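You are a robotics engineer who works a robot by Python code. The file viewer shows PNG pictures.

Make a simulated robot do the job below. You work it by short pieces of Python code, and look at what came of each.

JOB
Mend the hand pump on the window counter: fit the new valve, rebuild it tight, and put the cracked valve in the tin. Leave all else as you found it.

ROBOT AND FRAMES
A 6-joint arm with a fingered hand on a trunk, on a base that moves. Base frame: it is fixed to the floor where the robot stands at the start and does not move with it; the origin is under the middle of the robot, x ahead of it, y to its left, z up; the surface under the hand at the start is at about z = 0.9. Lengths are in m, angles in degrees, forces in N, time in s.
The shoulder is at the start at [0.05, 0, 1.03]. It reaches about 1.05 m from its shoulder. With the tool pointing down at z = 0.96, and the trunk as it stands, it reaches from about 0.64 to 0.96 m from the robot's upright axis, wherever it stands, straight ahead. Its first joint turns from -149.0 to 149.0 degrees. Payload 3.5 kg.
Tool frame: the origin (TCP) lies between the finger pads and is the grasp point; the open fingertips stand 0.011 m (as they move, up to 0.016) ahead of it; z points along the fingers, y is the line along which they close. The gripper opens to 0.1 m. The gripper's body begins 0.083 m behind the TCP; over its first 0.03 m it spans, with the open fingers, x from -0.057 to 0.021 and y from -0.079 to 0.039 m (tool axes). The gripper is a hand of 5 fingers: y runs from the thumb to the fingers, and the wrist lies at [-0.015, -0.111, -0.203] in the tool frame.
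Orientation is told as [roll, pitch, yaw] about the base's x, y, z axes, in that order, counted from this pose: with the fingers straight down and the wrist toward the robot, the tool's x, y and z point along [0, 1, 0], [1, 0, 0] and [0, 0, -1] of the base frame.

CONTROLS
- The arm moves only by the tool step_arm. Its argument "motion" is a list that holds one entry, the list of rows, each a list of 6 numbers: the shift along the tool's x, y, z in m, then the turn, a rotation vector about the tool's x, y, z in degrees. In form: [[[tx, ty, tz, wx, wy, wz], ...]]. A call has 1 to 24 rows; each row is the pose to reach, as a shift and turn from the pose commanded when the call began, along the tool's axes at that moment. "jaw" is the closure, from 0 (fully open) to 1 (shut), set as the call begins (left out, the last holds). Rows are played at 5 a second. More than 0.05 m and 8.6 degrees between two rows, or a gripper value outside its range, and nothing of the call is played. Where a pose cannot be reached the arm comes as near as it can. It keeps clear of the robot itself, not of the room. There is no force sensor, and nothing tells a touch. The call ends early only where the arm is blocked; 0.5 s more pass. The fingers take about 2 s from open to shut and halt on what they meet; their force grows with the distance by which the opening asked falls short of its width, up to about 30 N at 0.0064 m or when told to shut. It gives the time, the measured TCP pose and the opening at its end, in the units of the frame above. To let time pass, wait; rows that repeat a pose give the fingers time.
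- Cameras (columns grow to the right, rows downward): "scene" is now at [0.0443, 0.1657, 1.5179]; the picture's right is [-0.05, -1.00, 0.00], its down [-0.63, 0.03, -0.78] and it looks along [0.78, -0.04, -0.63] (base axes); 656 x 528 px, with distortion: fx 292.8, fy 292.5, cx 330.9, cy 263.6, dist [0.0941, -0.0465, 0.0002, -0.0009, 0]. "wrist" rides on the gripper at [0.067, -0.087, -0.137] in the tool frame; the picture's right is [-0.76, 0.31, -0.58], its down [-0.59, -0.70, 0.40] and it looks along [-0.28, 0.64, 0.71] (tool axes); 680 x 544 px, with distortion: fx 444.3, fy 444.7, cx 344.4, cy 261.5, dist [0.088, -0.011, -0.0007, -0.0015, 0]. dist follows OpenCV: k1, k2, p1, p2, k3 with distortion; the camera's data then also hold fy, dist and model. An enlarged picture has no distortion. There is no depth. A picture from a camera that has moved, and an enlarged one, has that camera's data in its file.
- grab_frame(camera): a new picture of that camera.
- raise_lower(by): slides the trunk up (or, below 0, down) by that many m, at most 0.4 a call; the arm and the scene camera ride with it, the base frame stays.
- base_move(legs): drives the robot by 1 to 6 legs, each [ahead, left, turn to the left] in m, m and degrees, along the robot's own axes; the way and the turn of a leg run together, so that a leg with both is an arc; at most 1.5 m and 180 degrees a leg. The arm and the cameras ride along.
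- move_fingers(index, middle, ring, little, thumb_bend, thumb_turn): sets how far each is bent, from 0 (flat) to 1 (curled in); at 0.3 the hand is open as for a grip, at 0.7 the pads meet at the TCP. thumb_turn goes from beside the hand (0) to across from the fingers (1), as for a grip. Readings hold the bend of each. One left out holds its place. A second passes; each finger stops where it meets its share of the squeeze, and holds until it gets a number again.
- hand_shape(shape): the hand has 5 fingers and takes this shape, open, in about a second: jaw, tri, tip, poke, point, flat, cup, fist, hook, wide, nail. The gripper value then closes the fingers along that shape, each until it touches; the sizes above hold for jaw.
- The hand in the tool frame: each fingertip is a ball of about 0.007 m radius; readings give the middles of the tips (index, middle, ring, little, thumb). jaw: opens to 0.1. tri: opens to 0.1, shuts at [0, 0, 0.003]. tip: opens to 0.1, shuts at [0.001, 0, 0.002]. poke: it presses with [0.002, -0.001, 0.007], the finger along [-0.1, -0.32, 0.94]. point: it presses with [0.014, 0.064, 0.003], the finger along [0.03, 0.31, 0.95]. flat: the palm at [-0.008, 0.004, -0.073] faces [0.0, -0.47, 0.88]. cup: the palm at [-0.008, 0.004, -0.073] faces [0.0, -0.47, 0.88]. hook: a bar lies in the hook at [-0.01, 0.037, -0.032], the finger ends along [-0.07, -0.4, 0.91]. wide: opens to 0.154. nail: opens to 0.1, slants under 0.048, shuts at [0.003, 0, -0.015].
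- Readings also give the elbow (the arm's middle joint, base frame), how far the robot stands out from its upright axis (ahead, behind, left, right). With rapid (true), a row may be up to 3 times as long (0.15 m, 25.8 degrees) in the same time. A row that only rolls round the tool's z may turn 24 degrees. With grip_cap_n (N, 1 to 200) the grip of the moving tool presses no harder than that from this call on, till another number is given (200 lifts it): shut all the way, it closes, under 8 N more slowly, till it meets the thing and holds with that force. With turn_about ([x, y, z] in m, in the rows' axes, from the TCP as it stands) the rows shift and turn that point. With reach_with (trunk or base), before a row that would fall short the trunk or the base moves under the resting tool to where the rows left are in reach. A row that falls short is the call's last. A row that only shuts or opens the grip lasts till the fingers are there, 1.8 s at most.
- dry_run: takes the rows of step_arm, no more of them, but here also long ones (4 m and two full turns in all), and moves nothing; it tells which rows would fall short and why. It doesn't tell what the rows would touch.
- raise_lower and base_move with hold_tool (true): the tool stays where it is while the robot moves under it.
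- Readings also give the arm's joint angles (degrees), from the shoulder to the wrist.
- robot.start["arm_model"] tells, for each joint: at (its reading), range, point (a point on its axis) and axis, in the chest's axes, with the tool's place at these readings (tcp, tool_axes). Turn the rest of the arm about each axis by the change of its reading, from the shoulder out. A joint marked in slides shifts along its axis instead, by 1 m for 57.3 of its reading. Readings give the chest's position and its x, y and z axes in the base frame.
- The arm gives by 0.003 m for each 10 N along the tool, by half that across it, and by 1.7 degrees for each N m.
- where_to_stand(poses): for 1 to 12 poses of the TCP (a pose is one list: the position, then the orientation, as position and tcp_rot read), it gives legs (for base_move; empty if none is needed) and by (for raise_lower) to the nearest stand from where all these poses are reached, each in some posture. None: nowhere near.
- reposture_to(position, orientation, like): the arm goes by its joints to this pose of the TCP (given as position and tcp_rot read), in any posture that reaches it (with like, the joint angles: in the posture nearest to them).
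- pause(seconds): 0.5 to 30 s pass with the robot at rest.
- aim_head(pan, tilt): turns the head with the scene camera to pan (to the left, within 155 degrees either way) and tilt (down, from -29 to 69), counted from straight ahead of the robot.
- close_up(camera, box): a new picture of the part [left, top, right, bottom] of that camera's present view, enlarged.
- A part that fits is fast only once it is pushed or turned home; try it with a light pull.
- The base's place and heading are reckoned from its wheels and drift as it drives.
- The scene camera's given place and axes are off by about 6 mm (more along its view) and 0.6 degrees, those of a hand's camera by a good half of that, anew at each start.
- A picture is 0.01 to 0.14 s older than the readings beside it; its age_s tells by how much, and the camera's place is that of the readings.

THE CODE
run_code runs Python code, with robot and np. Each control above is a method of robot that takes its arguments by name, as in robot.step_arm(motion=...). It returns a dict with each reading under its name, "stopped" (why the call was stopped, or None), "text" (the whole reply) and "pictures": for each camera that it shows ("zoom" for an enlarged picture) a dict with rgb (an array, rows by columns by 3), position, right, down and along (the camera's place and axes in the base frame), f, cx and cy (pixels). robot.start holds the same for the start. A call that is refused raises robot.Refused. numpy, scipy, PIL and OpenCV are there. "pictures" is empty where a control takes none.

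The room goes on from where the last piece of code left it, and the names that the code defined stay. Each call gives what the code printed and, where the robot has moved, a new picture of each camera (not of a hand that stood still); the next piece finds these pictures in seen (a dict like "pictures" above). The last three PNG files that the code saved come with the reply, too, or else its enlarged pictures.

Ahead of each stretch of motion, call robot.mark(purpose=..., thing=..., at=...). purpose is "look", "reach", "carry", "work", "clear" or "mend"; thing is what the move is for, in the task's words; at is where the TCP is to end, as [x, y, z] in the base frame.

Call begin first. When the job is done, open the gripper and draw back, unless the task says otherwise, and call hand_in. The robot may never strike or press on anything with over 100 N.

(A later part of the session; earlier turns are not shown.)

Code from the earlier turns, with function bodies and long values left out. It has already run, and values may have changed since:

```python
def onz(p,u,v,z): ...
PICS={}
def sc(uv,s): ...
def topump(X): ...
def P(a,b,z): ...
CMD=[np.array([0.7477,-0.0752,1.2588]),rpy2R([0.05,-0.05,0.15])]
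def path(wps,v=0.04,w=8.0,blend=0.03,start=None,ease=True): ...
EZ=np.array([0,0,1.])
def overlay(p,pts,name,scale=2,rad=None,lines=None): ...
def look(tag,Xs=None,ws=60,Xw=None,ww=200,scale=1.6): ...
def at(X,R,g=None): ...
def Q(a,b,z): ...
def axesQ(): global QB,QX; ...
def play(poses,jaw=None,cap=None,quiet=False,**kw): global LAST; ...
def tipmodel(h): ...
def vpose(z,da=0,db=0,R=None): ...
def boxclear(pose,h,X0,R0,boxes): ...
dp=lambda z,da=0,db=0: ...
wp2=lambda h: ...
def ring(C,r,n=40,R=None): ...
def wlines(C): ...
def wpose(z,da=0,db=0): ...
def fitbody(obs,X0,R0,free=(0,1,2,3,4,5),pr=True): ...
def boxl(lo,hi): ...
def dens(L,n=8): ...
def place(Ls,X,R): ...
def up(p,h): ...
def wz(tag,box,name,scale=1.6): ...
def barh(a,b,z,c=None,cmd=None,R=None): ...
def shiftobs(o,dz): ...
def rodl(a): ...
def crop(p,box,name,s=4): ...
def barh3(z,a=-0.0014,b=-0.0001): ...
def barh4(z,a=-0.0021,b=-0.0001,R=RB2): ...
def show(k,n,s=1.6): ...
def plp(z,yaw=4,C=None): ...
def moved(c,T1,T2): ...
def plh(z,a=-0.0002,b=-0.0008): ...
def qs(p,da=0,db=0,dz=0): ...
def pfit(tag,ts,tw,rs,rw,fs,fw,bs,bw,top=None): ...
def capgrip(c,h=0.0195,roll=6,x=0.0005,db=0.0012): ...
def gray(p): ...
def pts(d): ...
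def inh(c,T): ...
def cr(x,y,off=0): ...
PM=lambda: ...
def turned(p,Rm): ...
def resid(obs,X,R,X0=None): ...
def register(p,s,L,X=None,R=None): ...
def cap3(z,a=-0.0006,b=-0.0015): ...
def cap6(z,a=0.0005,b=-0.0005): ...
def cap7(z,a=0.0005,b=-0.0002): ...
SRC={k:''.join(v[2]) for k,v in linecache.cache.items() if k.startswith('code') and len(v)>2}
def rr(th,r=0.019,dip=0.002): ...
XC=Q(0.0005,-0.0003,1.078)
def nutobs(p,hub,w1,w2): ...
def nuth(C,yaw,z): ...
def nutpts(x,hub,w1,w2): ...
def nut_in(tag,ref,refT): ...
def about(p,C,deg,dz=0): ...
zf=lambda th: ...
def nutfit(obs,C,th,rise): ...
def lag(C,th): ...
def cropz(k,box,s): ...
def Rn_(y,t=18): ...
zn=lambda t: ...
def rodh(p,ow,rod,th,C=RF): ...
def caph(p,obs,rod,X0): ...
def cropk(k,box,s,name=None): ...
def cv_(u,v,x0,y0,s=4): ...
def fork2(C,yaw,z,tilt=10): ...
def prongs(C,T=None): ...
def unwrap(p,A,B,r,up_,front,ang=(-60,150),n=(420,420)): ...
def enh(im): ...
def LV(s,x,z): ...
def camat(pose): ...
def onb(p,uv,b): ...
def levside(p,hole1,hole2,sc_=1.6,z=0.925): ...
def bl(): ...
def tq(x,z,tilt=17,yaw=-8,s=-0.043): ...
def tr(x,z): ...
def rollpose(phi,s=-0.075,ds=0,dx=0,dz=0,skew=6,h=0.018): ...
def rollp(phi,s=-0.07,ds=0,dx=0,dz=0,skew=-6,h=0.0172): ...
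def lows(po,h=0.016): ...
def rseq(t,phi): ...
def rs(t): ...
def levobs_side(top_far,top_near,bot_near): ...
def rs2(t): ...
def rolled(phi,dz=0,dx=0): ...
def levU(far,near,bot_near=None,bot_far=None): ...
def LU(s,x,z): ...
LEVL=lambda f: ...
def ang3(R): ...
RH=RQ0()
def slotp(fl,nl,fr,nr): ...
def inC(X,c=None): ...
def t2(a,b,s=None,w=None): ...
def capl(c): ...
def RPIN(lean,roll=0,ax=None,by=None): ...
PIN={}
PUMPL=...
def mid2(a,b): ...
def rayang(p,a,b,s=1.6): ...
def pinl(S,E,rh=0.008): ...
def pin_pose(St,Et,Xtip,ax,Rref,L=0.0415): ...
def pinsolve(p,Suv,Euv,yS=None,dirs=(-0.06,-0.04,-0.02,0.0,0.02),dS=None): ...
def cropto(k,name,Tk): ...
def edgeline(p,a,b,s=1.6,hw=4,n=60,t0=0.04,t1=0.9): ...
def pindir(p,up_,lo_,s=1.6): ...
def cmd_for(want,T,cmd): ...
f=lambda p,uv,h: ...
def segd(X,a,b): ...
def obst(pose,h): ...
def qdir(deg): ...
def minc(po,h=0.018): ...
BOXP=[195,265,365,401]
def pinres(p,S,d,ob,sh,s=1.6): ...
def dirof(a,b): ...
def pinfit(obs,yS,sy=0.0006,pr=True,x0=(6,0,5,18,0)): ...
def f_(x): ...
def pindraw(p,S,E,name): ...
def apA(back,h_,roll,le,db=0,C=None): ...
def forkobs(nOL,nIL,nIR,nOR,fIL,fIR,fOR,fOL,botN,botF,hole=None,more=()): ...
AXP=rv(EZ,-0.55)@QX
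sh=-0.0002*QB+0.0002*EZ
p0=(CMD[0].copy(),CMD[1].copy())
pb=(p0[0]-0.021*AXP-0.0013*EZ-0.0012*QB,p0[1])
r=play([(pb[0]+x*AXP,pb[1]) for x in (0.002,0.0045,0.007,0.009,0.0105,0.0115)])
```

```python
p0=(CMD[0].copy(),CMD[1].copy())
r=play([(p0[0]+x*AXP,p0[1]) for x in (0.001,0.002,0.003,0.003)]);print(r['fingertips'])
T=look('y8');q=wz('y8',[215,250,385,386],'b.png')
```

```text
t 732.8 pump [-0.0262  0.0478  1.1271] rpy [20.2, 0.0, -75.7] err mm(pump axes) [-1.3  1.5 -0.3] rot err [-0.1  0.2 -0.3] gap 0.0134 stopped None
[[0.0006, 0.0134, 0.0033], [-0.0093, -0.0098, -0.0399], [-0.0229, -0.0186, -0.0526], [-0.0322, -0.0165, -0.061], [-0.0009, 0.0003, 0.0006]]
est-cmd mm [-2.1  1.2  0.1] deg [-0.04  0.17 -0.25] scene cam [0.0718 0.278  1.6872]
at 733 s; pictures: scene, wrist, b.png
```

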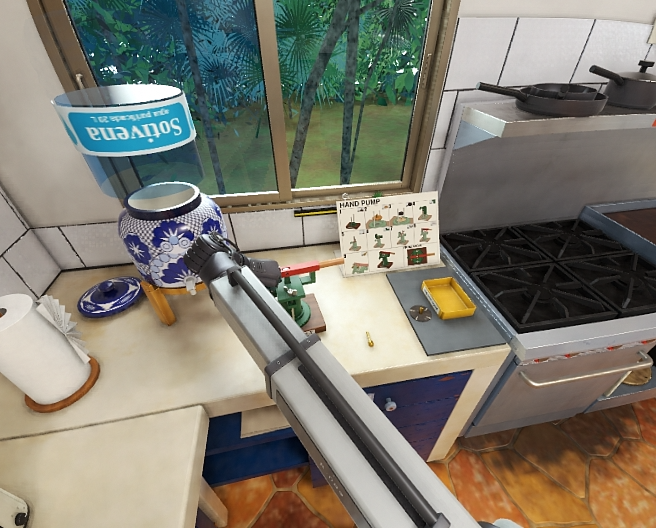

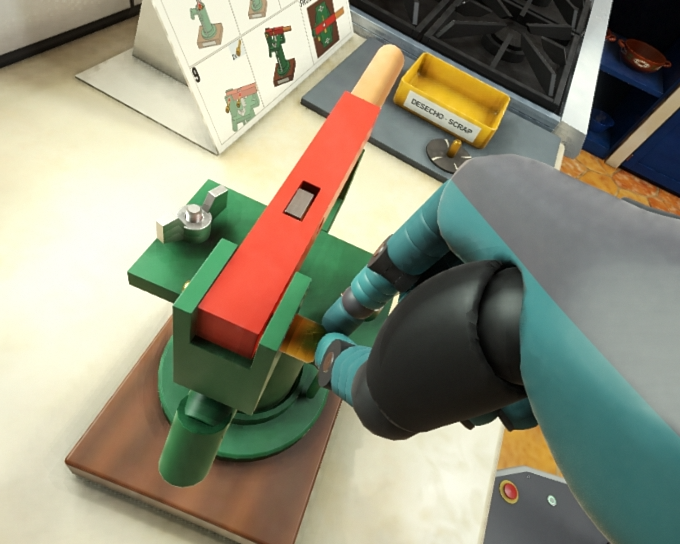

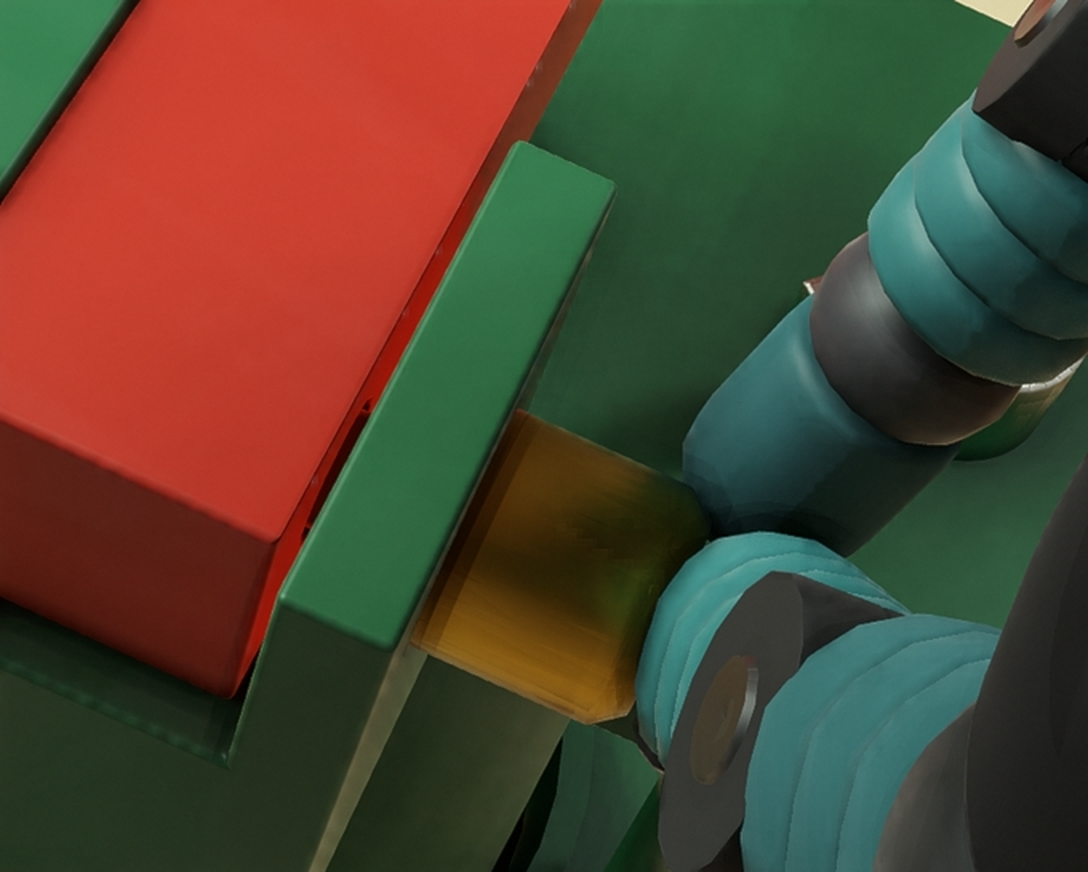

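```python
p0=(CMD[0].copy(),CMD[1].copy())
pg=(p0[0]+0.0065*AXP-0.001*QB,p0[1])
r=play([(p0[0]-0.004*AXP,p0[1])]*4+[(p0[0]+0.0*AXP-0.001*QB,p0[1]),(pg[0]-0.002*AXP,pg[1]),pg],jaw=0.72,quiet=True);print(r['fingertips'])
r=play([pg]*7,jaw=1.0,cap=3);print(r['fingertips'])
T=look('y9');q=wz('y9',[215,250,385,386],'a.png')
```

```text
[[-0.0004, 0.0203, 0.0034], [-0.009, -0.0112, -0.0329], [-0.0235, -0.017, -0.0411], [-0.0325, -0.0164, -0.0491], [-0.0002, -0.0213, 0.0038]]
t 737.4 pump [-0.0195  0.0472  1.1275] rpy [20.2, 0.0, -75.7] err mm(pump axes) [-1.2  1.1  0.1] rot err [-0.1  0.2 -0.3] gap 0.0169 stopped None
[[-0.0002, 0.0161, 0.0027], [-0.0096, -0.0145, -0.041], [-0.0233, -0.0181, -0.0471], [-0.0321, -0.0172, -0.0555], [0.0005, -0.0132, 0.002]]
est-cmd mm [-2.5  1.6 -0.4] deg [ 0.01  0.13 -0.26] scene cam [0.0729 0.2785 1.6871]
at 737 s; pictures: scene, wrist, a.png
```

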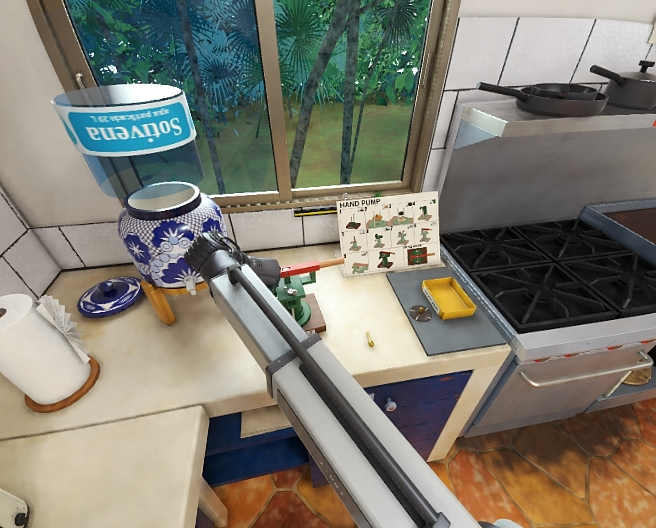

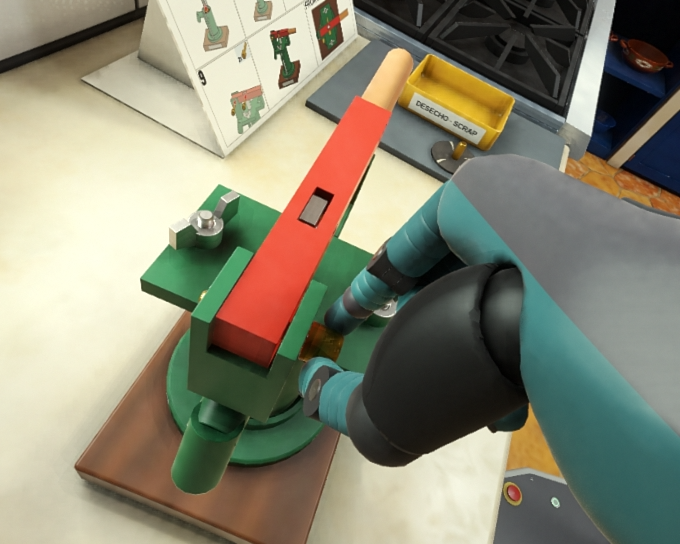

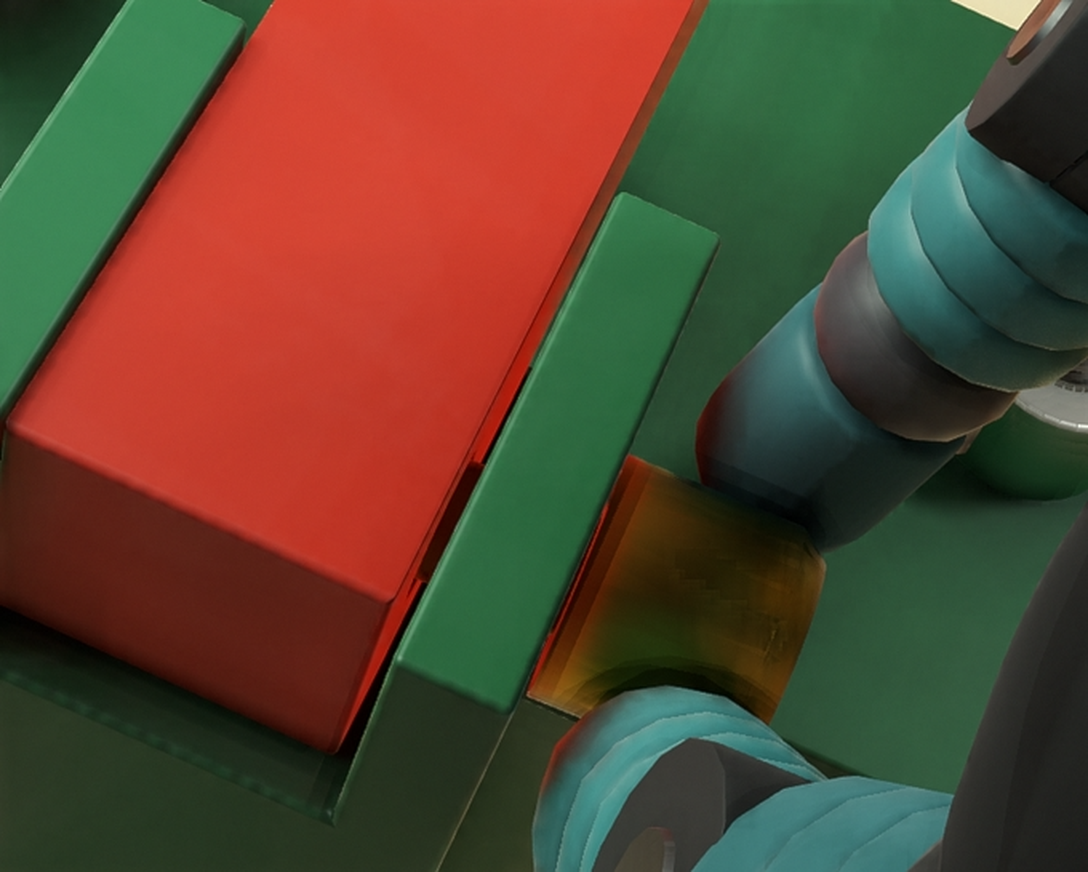

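```python
p0=(CMD[0].copy(),CMD[1].copy())
r=play([(p0[0]-x*AXP,p0[1]) for x in (0.0012,0.0026,0.004)]);print(r['fingertips'])
T=look('z1');q=wz('z1',[215,250,385,386],'a.png')
```

```text
t 738.5 pump [-0.0223  0.0466  1.1278] rpy [20.2, 0.1, -75.7] err mm(pump axes) [-0.   0.9  0.4] rot err [ 0.   0.2 -0.3] gap 0.0166 stopped None
[[-0.0002, 0.0161, 0.0027], [-0.0096, -0.0145, -0.041], [-0.0233, -0.0181, -0.0471], [-0.0321, -0.0172, -0.0555], [0.0005, -0.0132, 0.002]]
est-cmd mm [-1.   1.4  0.4] deg [-0.01  0.16 -0.22] scene cam [0.073  0.2786 1.6871]
at 738 s; pictures: scene, wrist, a.png
```

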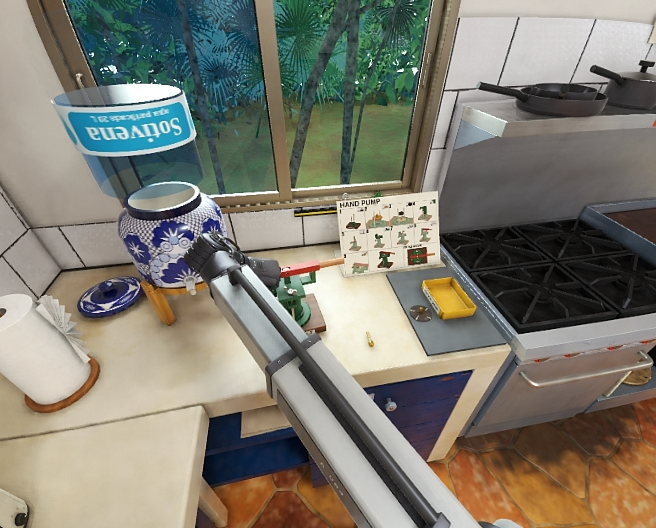

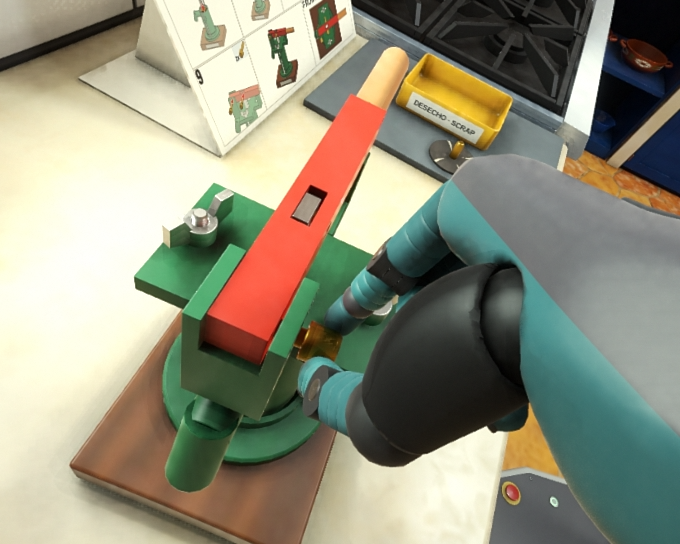

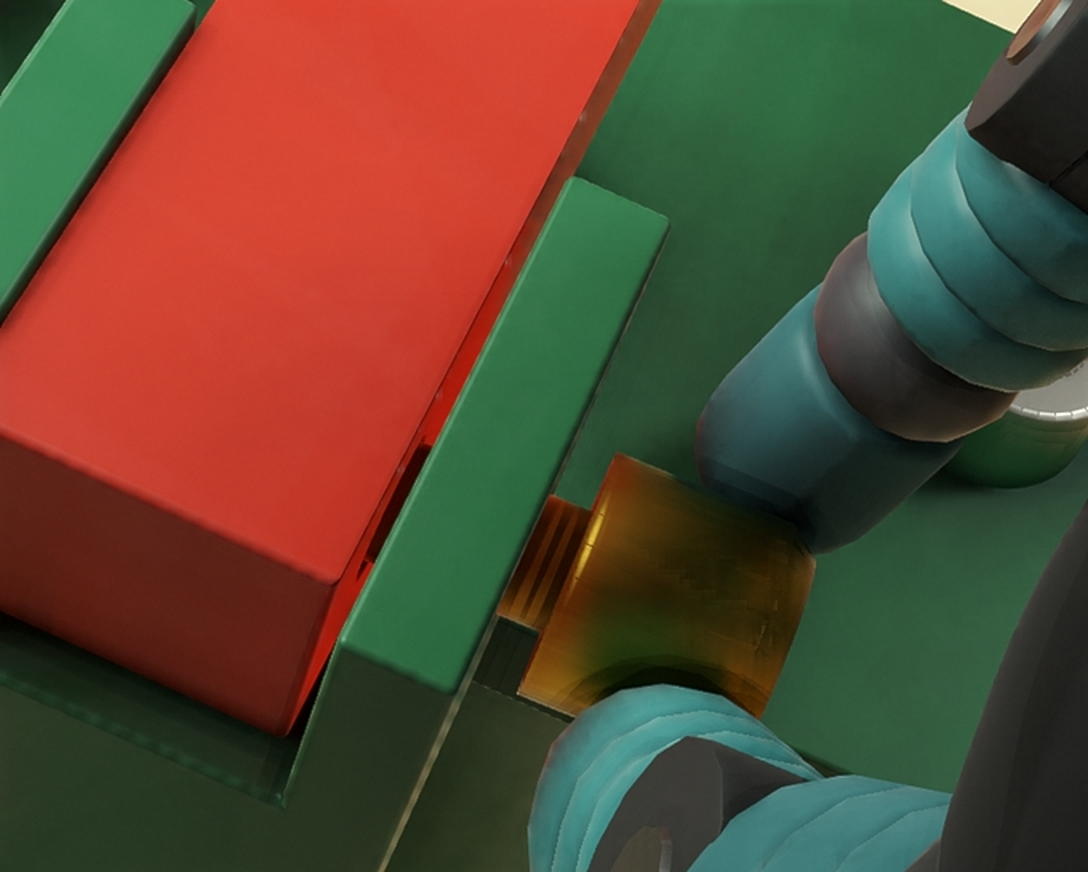

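```python
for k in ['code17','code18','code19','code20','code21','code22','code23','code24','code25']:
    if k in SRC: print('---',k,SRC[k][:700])
show('g2b_wz','a.png');show('g1d_wz','b.png');show('g1h_wz','c.png')
```

```text
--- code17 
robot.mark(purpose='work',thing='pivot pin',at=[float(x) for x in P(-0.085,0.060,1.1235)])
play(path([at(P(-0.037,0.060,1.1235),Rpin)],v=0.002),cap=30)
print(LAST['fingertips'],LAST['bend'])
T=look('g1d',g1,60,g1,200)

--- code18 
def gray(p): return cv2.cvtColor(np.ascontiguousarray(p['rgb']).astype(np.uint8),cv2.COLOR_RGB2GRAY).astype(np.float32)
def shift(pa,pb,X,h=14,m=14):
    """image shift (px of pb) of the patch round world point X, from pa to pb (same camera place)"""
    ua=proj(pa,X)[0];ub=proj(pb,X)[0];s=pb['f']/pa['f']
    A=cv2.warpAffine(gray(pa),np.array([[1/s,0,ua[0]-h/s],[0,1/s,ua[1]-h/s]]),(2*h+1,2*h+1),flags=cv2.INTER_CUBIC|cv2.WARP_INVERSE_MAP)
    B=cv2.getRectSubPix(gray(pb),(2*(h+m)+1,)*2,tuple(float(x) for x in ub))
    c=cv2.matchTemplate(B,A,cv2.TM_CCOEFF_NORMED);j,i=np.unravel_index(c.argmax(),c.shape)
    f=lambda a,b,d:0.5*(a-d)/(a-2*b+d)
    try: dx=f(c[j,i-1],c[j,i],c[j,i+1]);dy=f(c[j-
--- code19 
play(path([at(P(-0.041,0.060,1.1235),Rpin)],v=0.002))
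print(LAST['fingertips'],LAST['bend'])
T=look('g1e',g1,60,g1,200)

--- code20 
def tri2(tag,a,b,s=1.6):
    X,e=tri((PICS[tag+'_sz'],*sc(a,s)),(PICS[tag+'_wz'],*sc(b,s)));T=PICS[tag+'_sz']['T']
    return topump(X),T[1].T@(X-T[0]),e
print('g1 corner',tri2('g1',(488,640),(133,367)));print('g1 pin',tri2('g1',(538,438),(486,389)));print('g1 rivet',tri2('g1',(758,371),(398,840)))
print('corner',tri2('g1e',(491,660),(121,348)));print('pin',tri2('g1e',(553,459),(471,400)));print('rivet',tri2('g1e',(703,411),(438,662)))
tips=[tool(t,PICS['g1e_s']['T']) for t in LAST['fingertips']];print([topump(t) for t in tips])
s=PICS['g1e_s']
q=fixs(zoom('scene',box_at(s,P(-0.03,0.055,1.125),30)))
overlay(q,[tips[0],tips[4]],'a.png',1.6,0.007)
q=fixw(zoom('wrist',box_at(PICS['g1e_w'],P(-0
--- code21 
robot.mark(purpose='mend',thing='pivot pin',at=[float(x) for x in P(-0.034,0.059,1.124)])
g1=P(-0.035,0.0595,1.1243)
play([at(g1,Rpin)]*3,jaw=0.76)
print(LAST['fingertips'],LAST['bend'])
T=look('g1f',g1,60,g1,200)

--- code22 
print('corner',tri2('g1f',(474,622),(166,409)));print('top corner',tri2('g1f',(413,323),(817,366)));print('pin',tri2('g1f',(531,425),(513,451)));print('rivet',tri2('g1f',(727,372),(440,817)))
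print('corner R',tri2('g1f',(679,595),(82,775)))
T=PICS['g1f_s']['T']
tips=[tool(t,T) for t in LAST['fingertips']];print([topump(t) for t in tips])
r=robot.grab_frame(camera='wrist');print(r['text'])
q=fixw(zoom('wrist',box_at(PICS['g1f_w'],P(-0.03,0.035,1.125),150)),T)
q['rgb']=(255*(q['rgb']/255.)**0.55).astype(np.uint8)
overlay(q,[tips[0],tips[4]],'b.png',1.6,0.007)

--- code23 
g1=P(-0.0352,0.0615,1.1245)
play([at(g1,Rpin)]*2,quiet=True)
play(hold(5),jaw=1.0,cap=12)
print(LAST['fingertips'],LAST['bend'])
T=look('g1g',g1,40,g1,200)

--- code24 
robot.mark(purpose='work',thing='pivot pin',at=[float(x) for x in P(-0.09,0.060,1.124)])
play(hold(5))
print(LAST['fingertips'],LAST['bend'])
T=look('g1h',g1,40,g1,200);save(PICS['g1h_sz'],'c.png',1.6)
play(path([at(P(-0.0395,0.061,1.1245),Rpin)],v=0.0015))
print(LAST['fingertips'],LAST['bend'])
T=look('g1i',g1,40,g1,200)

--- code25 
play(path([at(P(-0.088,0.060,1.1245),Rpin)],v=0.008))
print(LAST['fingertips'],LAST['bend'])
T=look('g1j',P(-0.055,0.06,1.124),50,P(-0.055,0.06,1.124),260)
at 738 s; pictures: a.png, b.png, c.png
```

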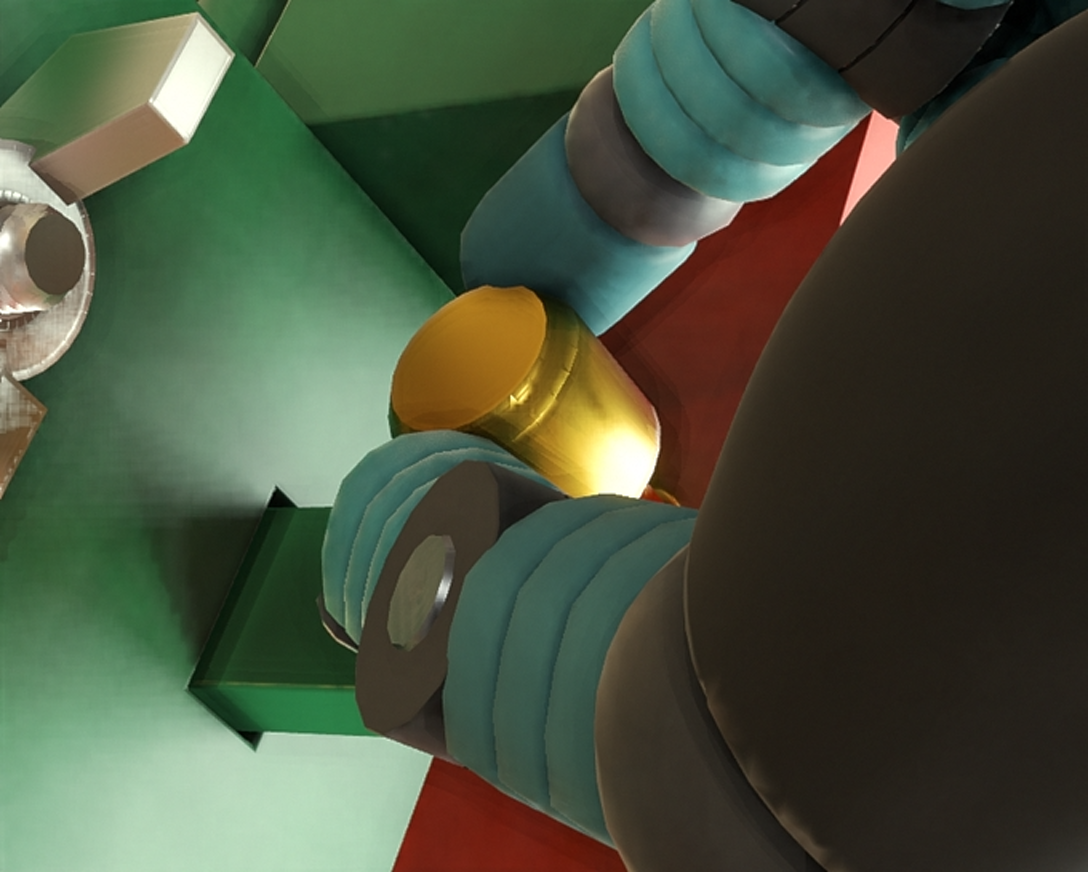

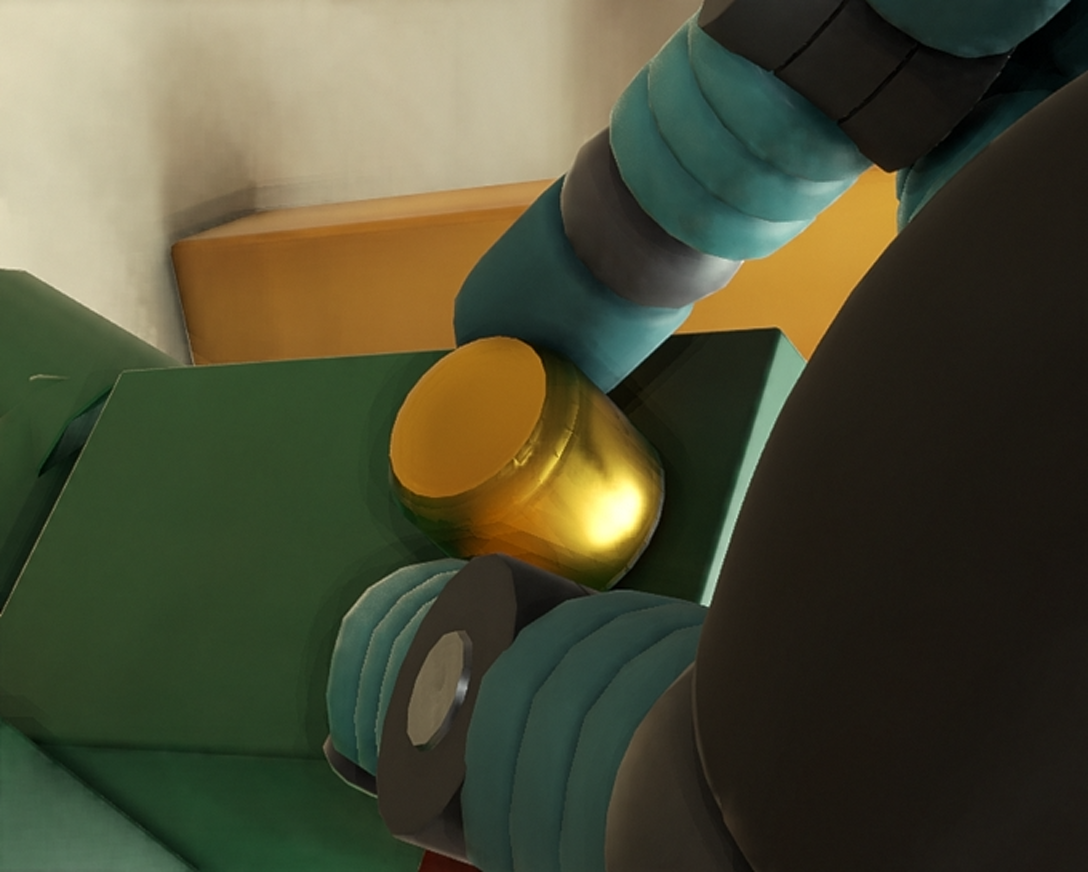

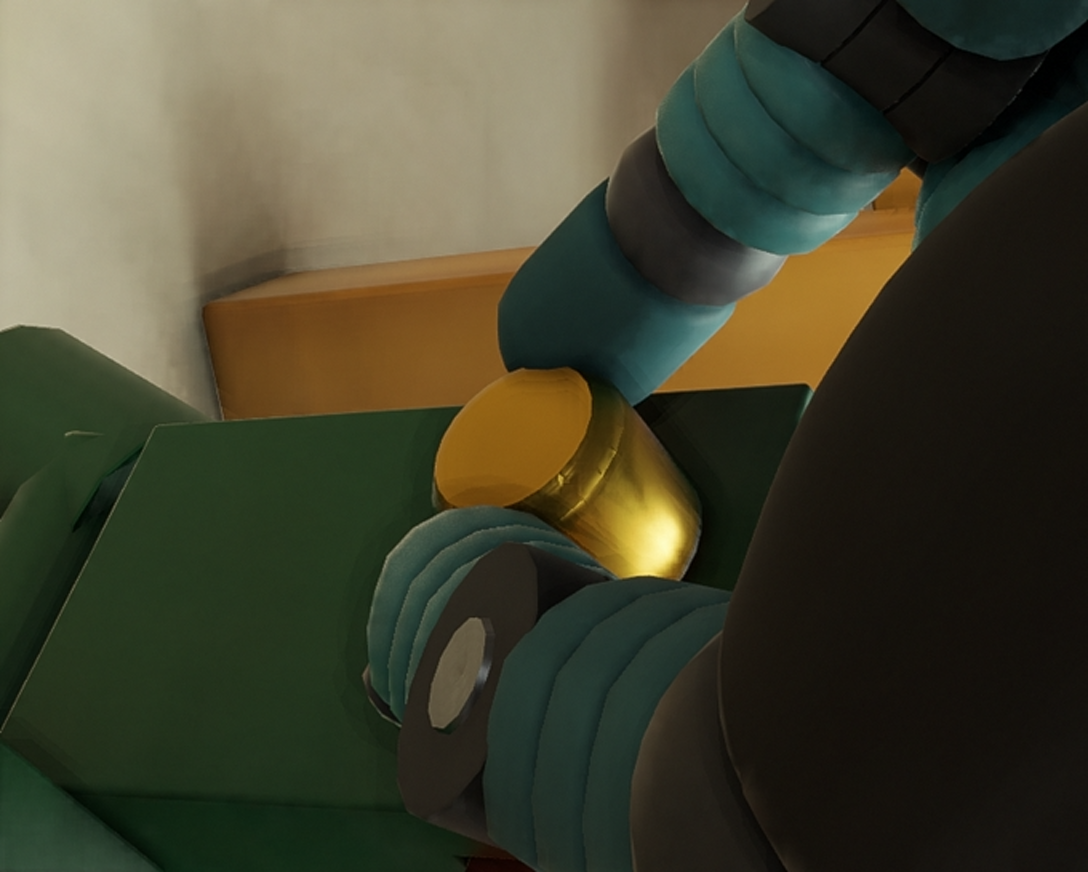

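```python
p0=(CMD[0].copy(),CMD[1].copy())
r=play([(p0[0]+x*AXP,p0[1]) for x in (0.002,0.0038,0.005)],quiet=True)
p1=(CMD[0].copy(),CMD[1].copy())
robot.mark(purpose='clear',thing='pivot pin',at=(p1[0]-0.02*AXP).tolist())
r=play([p1]*4+[(p1[0]-x*AXP,p1[1]) for x in (0.005,0.013,0.02)],jaw=0.72);print(r['fingertips'])
T=look('z2');q=wz('z2',[150,230,320,366],'a.png')
```

```text
t 742.2 pump [-0.0384  0.0434  1.1276] rpy [20.2, 0.1, -75.8] err mm(pump axes) [-1.3 -0.3  0.2] rot err [ 0.   0.2 -0.4] gap 0.0299 stopped None
[[-0.0006, 0.0216, 0.0037], [-0.0083, -0.0125, -0.0318], [-0.0237, -0.016, -0.0413], [-0.0332, -0.0161, -0.0497], [-0.0006, -0.0217, 0.0028]]
est-cmd mm [-1.7  0.5 -0.5] deg [ 0.06  0.13 -0.33] scene cam [0.0729 0.2782 1.6871]
at 742 s; pictures: scene, wrist, a.png
```

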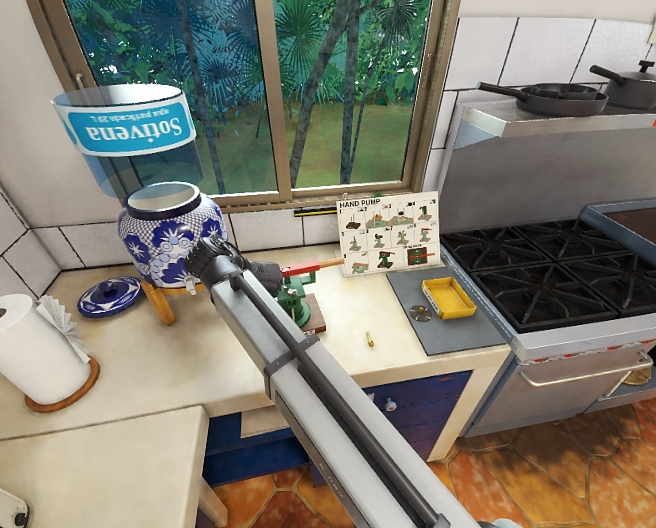

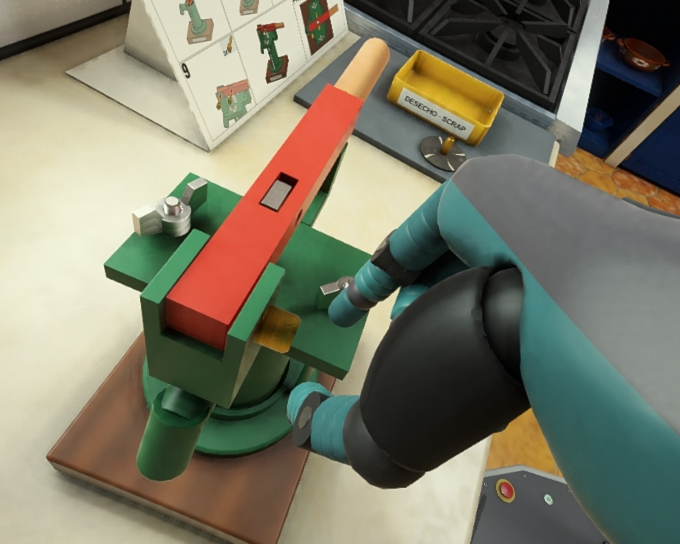

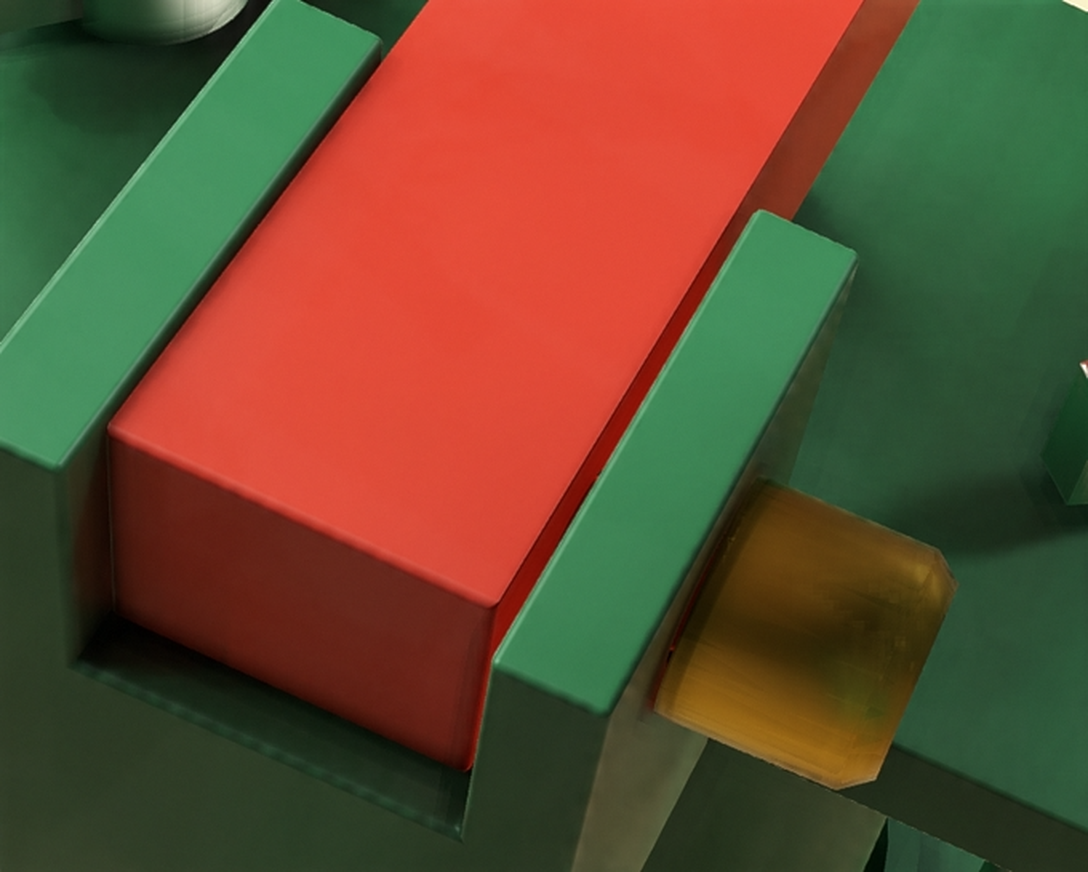

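```python
def headgap(p,fk,shu,shl,ru,rl):
    c=fitbody([(p,1.6,fk)],Q(-0.002,-0.0015,1.078),RH,(0,1,2,5))[:2]
    out=[]
    for uv in (mid2(shu,shl),mid2(ru,rl)):
        X=onz(p,*sc(uv,1.6),c[0][2]+0.0457);out.append((c[1].T@(X-c[0])).round(4))
    print('shoulder, rear face in cap frame',out)
headgap(PICS['z2_wza'],forkobs((603,714),(494,664),(758,209),(858,256),(58,470),(383,38),None,None,None,None),(762,478),(653,711),(958,584),(877,779))
headgap(PICS['y8_wzb'],forkobs((393,650),(278,600),(521,141),(617,184),None,None,None,None,None,None,None,[('p',(-0.013,0.0758,0.034),(228,768))]),(520,408),(411,642),(712,517),(630,713))
headgap(PICS['y9_wza'],forkobs((510,713),(394,661),(621,192),(719,237),None,(246,22),None,None,None,None,None,[('p',(-0.013,0.0758,0.034),(333,825))]),(632,456),(527,694),(826,563),(745,770))
```

```text
Q [-0.0038 -0.0021  1.076 ] P [ 0.0188 -0.0104  1.076 ] rot about a,b,z (Q) [ 0.    0.   -0.74] res mm max/rms 0.3 0.13
shoulder, rear face in cap frame [array([-0.0202,  0.0597,  0.0457]), array([-0.0343,  0.0592,  0.0457])]
Q [-0.0029 -0.002   1.0762] P [ 0.0197 -0.0101  1.0762] rot about a,b,z (Q) [ 0.    0.   -0.74] res mm max/rms 0.41 0.17
shoulder, rear face in cap frame [array([-0.0199,  0.06  ,  0.0457]), array([-0.0339,  0.0598,  0.0457])]
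Q [-0.0037 -0.0016  1.0763] P [ 0.0187 -0.0099  1.0763] rot about a,b,z (Q) [ 0.    0.   -0.54] res mm max/rms 0.42 0.18
shoulder, rear face in cap frame [array([-0.0204,  0.0594,  0.0457]), array([-0.0344,  0.0594,  0.0457])]
at 742 s; pictures: none, as the robot has not moved
```

```python
w=PICS['w7_w']
SB=onz(w,250.5,442.5,0.9085);EB=onz(w,191,417,0.9045);print(topump(SB),topump(EB),np.linalg.norm(EB-SB))
a,b=PIN['B'];uB=(b-a)*[1,1,0];uB/=np.linalg.norm(uB)
SB=(SB+a+0.0125*uB)/2;SB[2]=0.9085;print(topump(SB))
RB=RPIN(10,0.5,uB)
gB=at(SB-0.005*uB+0.0006*EZ,RB);hov=up(gB,0.02)
robot.mark(purpose='reach',thing='link pin',at=gB[0].tolist())
rows=path([(CMD[0]-0.07*QX+0.005*EZ,CMD[1]),(P(-0.13,-0.16,1.06),RB),up(gB,0.06),hov],v=0.04,blend=[0.03,0.05,0.02])
print([boxclear(p_,0.021,XC,RH,PUMPL+[((-0.034,0.052,0.038),(-0.019,0.068,0.054))])[0] for p_ in rows])
r=play(rows,jaw=0.72);print(r['fingertips'],r['joint angles'])
T=look('z3',Xs=Q(0,0.02,1.125),ws=62,Xw=SB+0.012*uB,ww=220)
```

```text
[-0.1194 -0.2483  0.9085] [-0.0781 -0.2499  0.9045] 0.04146214309708067
[-0.1176 -0.2476  0.9085]
[0.0242, 0.0378, 0.0498, 0.0542, 0.0623, 0.0717, 0.0878, 0.0893, 0.081, 0.0829, 0.0833, 0.0844, 0.0829]
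t 745.2 pump [-0.123  -0.2473  0.9326] rpy [9.9, -0.6, -84.5] err mm(pump axes) [0.1 0.1 0.5] rot err [-0.1  0.1  0.3] gap 0.0299 stopped None
[[-0.0006, 0.0216, 0.0037], [-0.0083, -0.0125, -0.0318], [-0.0237, -0.016, -0.0413], [-0.0332, -0.0161, -0.0497], [-0.0006, -0.0217, 0.0028]] [-13.2, 82.0, 0.0, 2.1, -39.1, -80.7, 107.2]
est-cmd mm [-0.5  0.3  0.1] deg [-0.12  0.06  0.28] scene cam [0.0729 0.2772 1.6872]
at 745 s; pictures: scene, wrist, a.png, b.png
```

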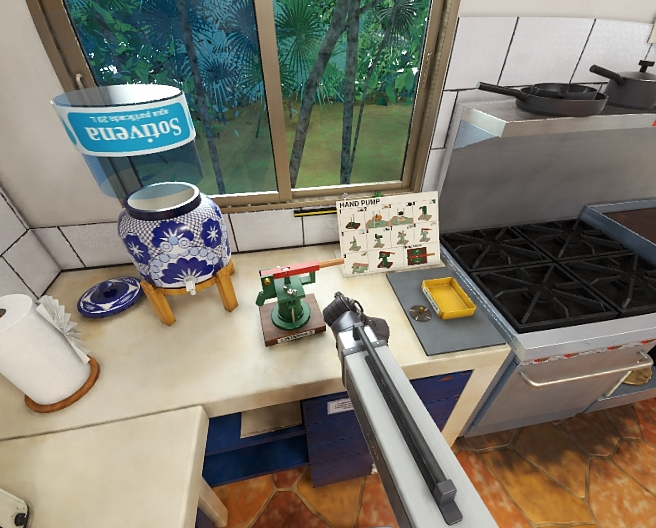

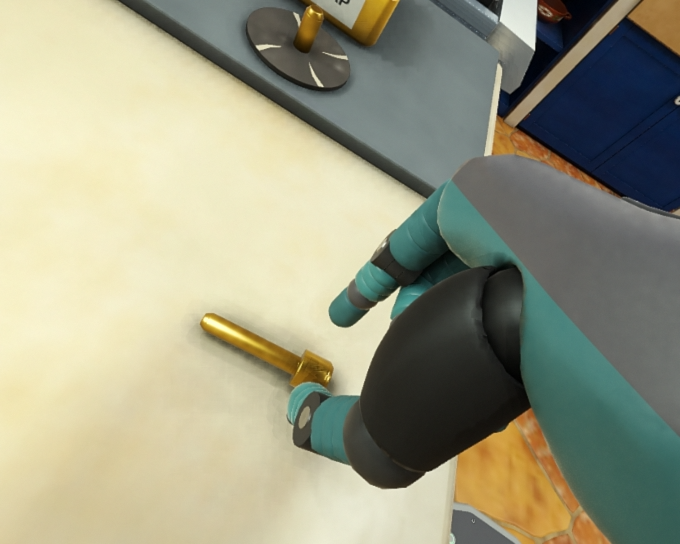

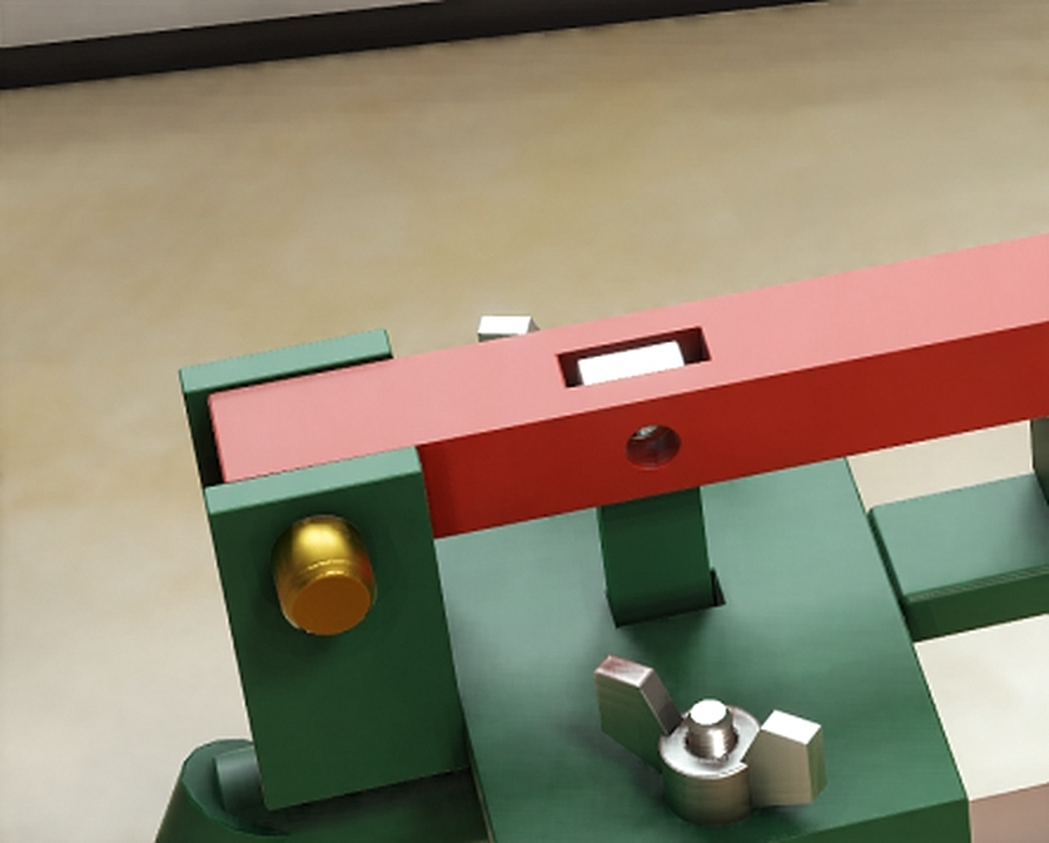

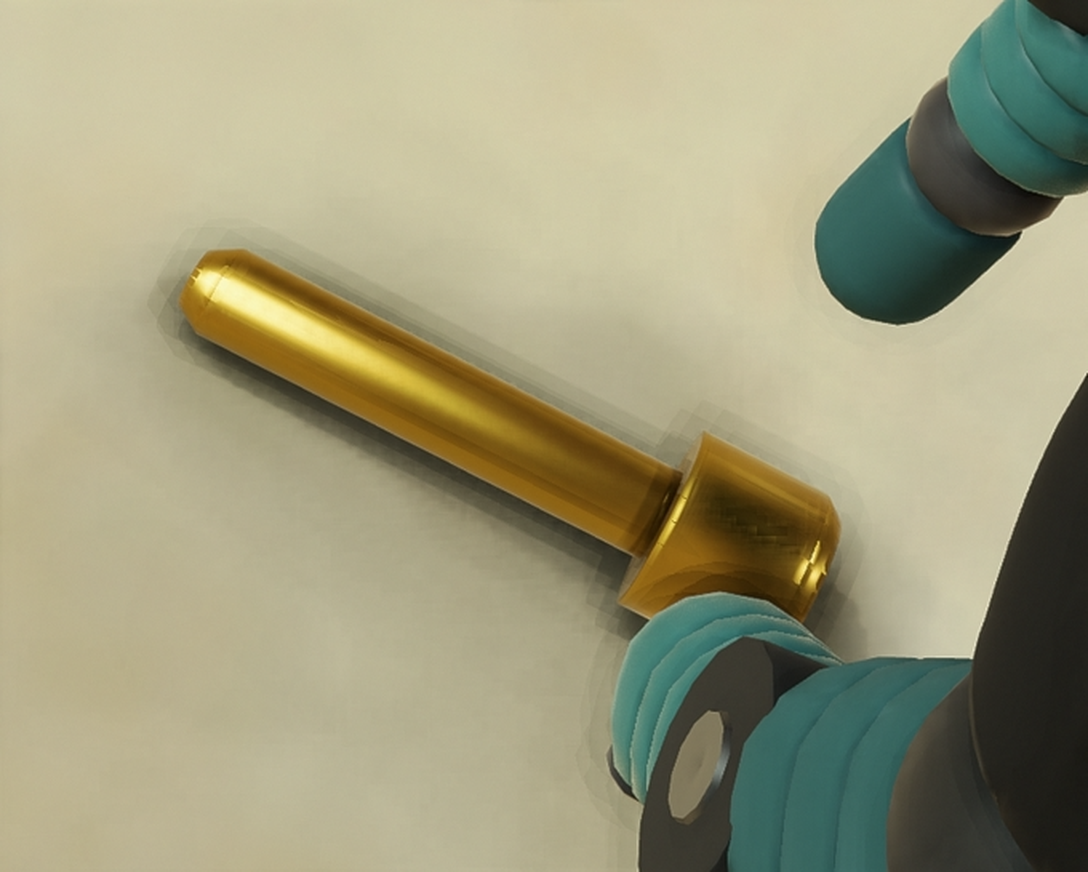

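```python
p=PICS['z3_wz'];T=p['T']
OB=dict(tip_u=(208,252),tip_l=(180,305),ch_u=(246,249),ch_l=(201,334),sh_u=(705,432),sh_l=(618,601),rc_u=(827,497),rear_u=(841,523),shaft_u=[(680,471)],shaft_l=[(630,555)],sh_f=[(682,468),(633,559)])
St,Et=pinfit([(p,OB)],0.0,sy=0.01,x0=(2,0,25,15,0))
SB=T[0]+T[1]@St;EB=T[0]+T[1]@Et;print(topump(SB),topump(EB))
SB=onz(p,*sc(mid2(OB['sh_u'],OB['sh_l']),1.6),0.9078);EB=onz(p,*sc(mid2(OB['ch_u'],OB['ch_l']),1.6),0.9038);print(topump(SB),topump(EB),np.linalg.norm(EB-SB))
uB=(EB-SB)*[1,1,0];uB/=np.linalg.norm(uB);nB=np.cross(uB,EZ)
RB=RPIN(10,0,uB)
gB=at(SB-0.0053*uB-0.001*nB+0.0000*EZ,RB)
r=play(path([up(gB,0.008),gB],v=0.008,blend=0.004))
T=look('z4');q=wz('z4',BOXP,'b.png')
for t in r['fingertips'][:1]+r['fingertips'][4:]: X=T[0]+T[1]@np.array(t)-SB;print((X@uB).round(4),(X@nB).round(4),X[2].round(4))
overlay(q,[],'b.png',1.6,lines=pinl(SB,EB))
```

```text
S [ 0.0013 -0.0005  0.0248] E [0.041  0.0006 0.0365] pitch in tool 16.4 +-0.6 dy 0.026 rms mm 0.148 | E in Q [-0.1317 -0.2253  0.9033] S z 0.9079 yaw -10.9 pitch -6.5
[-0.1182 -0.247   0.9079] [-0.077  -0.2491  0.9033]
[-0.1182 -0.2471  0.9078] [-0.077  -0.2489  0.9038] 0.04147601650280076
t 746.9 pump [-0.1249 -0.2449  0.912 ] rpy [10.1, -0.1, -85.8] err mm(pump axes) [-0.8  0.9  1.2] rot err [-0.1 -0.1 -0.2] gap 0.0303 stopped None
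est-cmd mm [-1.5  1.3  1.4] deg [-0.12 -0.11 -0.17] scene cam [0.0725 0.2772 1.6872]
-0.0074 0.0194 0.0007
-0.0074 -0.0239 0.0015
at 747 s; pictures: scene, wrist, b.png
```

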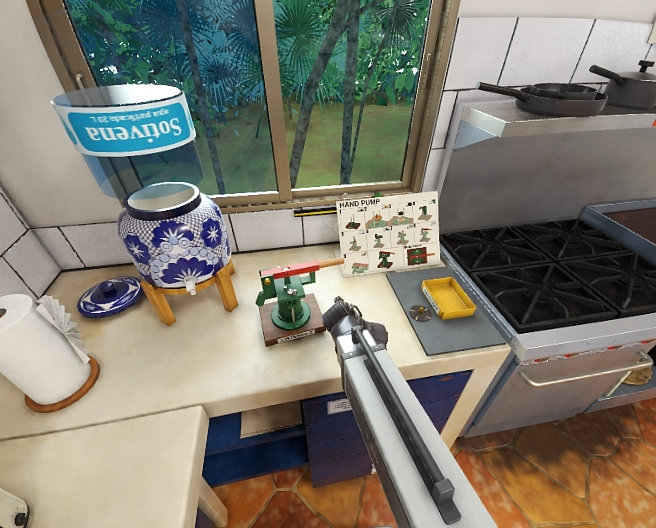

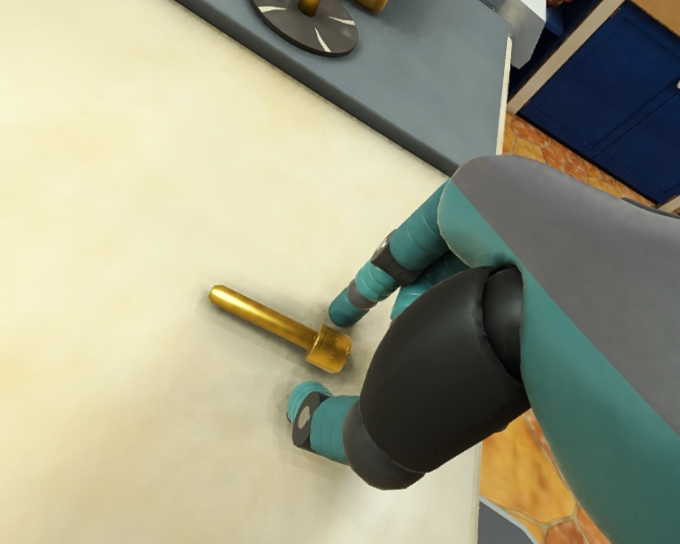

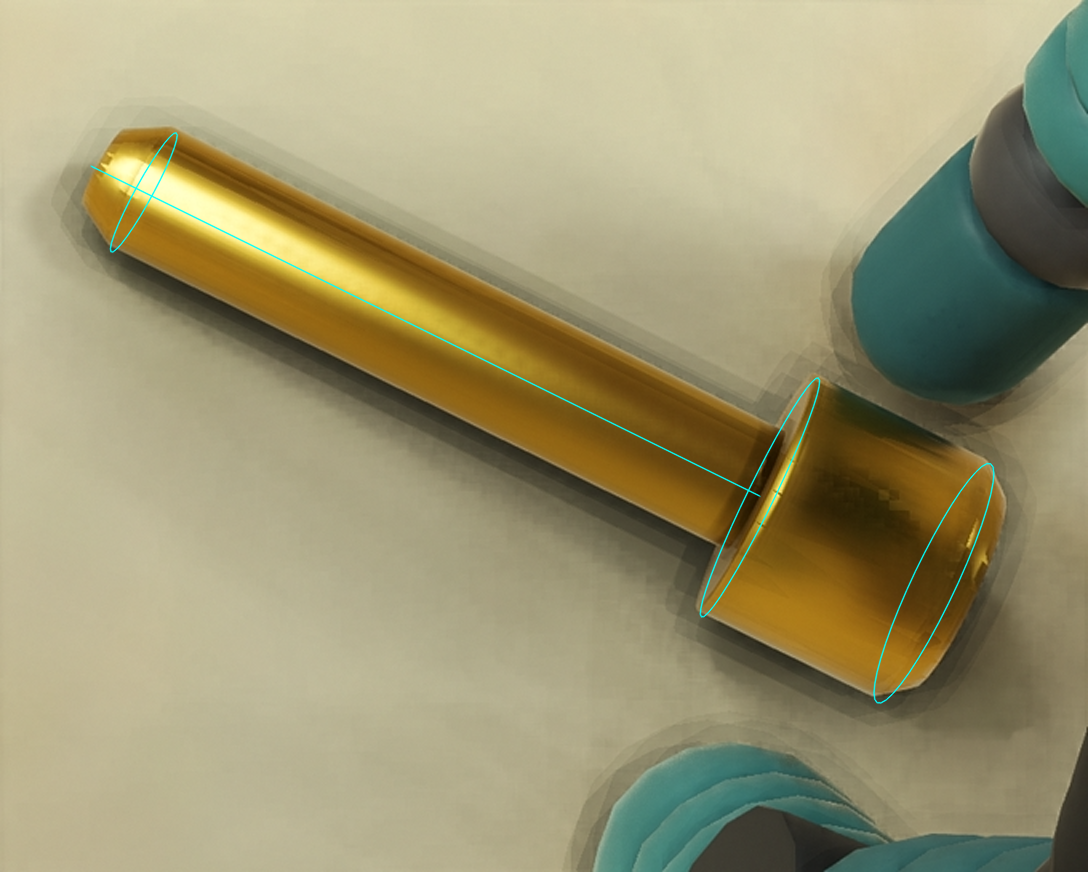

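```python
g2=(CMD[0]+0.0013*uB+0.0005*nB-0.0003*EZ,CMD[1])
r=play([g2]*8,jaw=1.0,cap=12);print(r['bend'],r['fingertips'])
T=look('z5');q=wz('z5',BOXP,'b.png')
```

```text
t 748.9 pump [-0.1238 -0.2458  0.9138] rpy [10.1, -0.1, -85.9] err mm(pump axes) [-1.   0.6  3.3] rot err [-0.1 -0.1 -0.3] gap 0.0085 stopped None
[0.66, 0.96, 0.97, 1.0, 0.66, 1.0] [[0.001, 0.0119, 0.0029], [-0.0074, -0.0145, -0.0398], [-0.0234, -0.0176, -0.0465], [-0.0314, -0.0177, -0.056], [0.0005, -0.0126, 0.0029]]
est-cmd mm [-2.   1.   2.6] deg [-0.11 -0.07 -0.26] scene cam [0.0725 0.2771 1.6873]
at 749 s; pictures: scene, wrist, b.png
```

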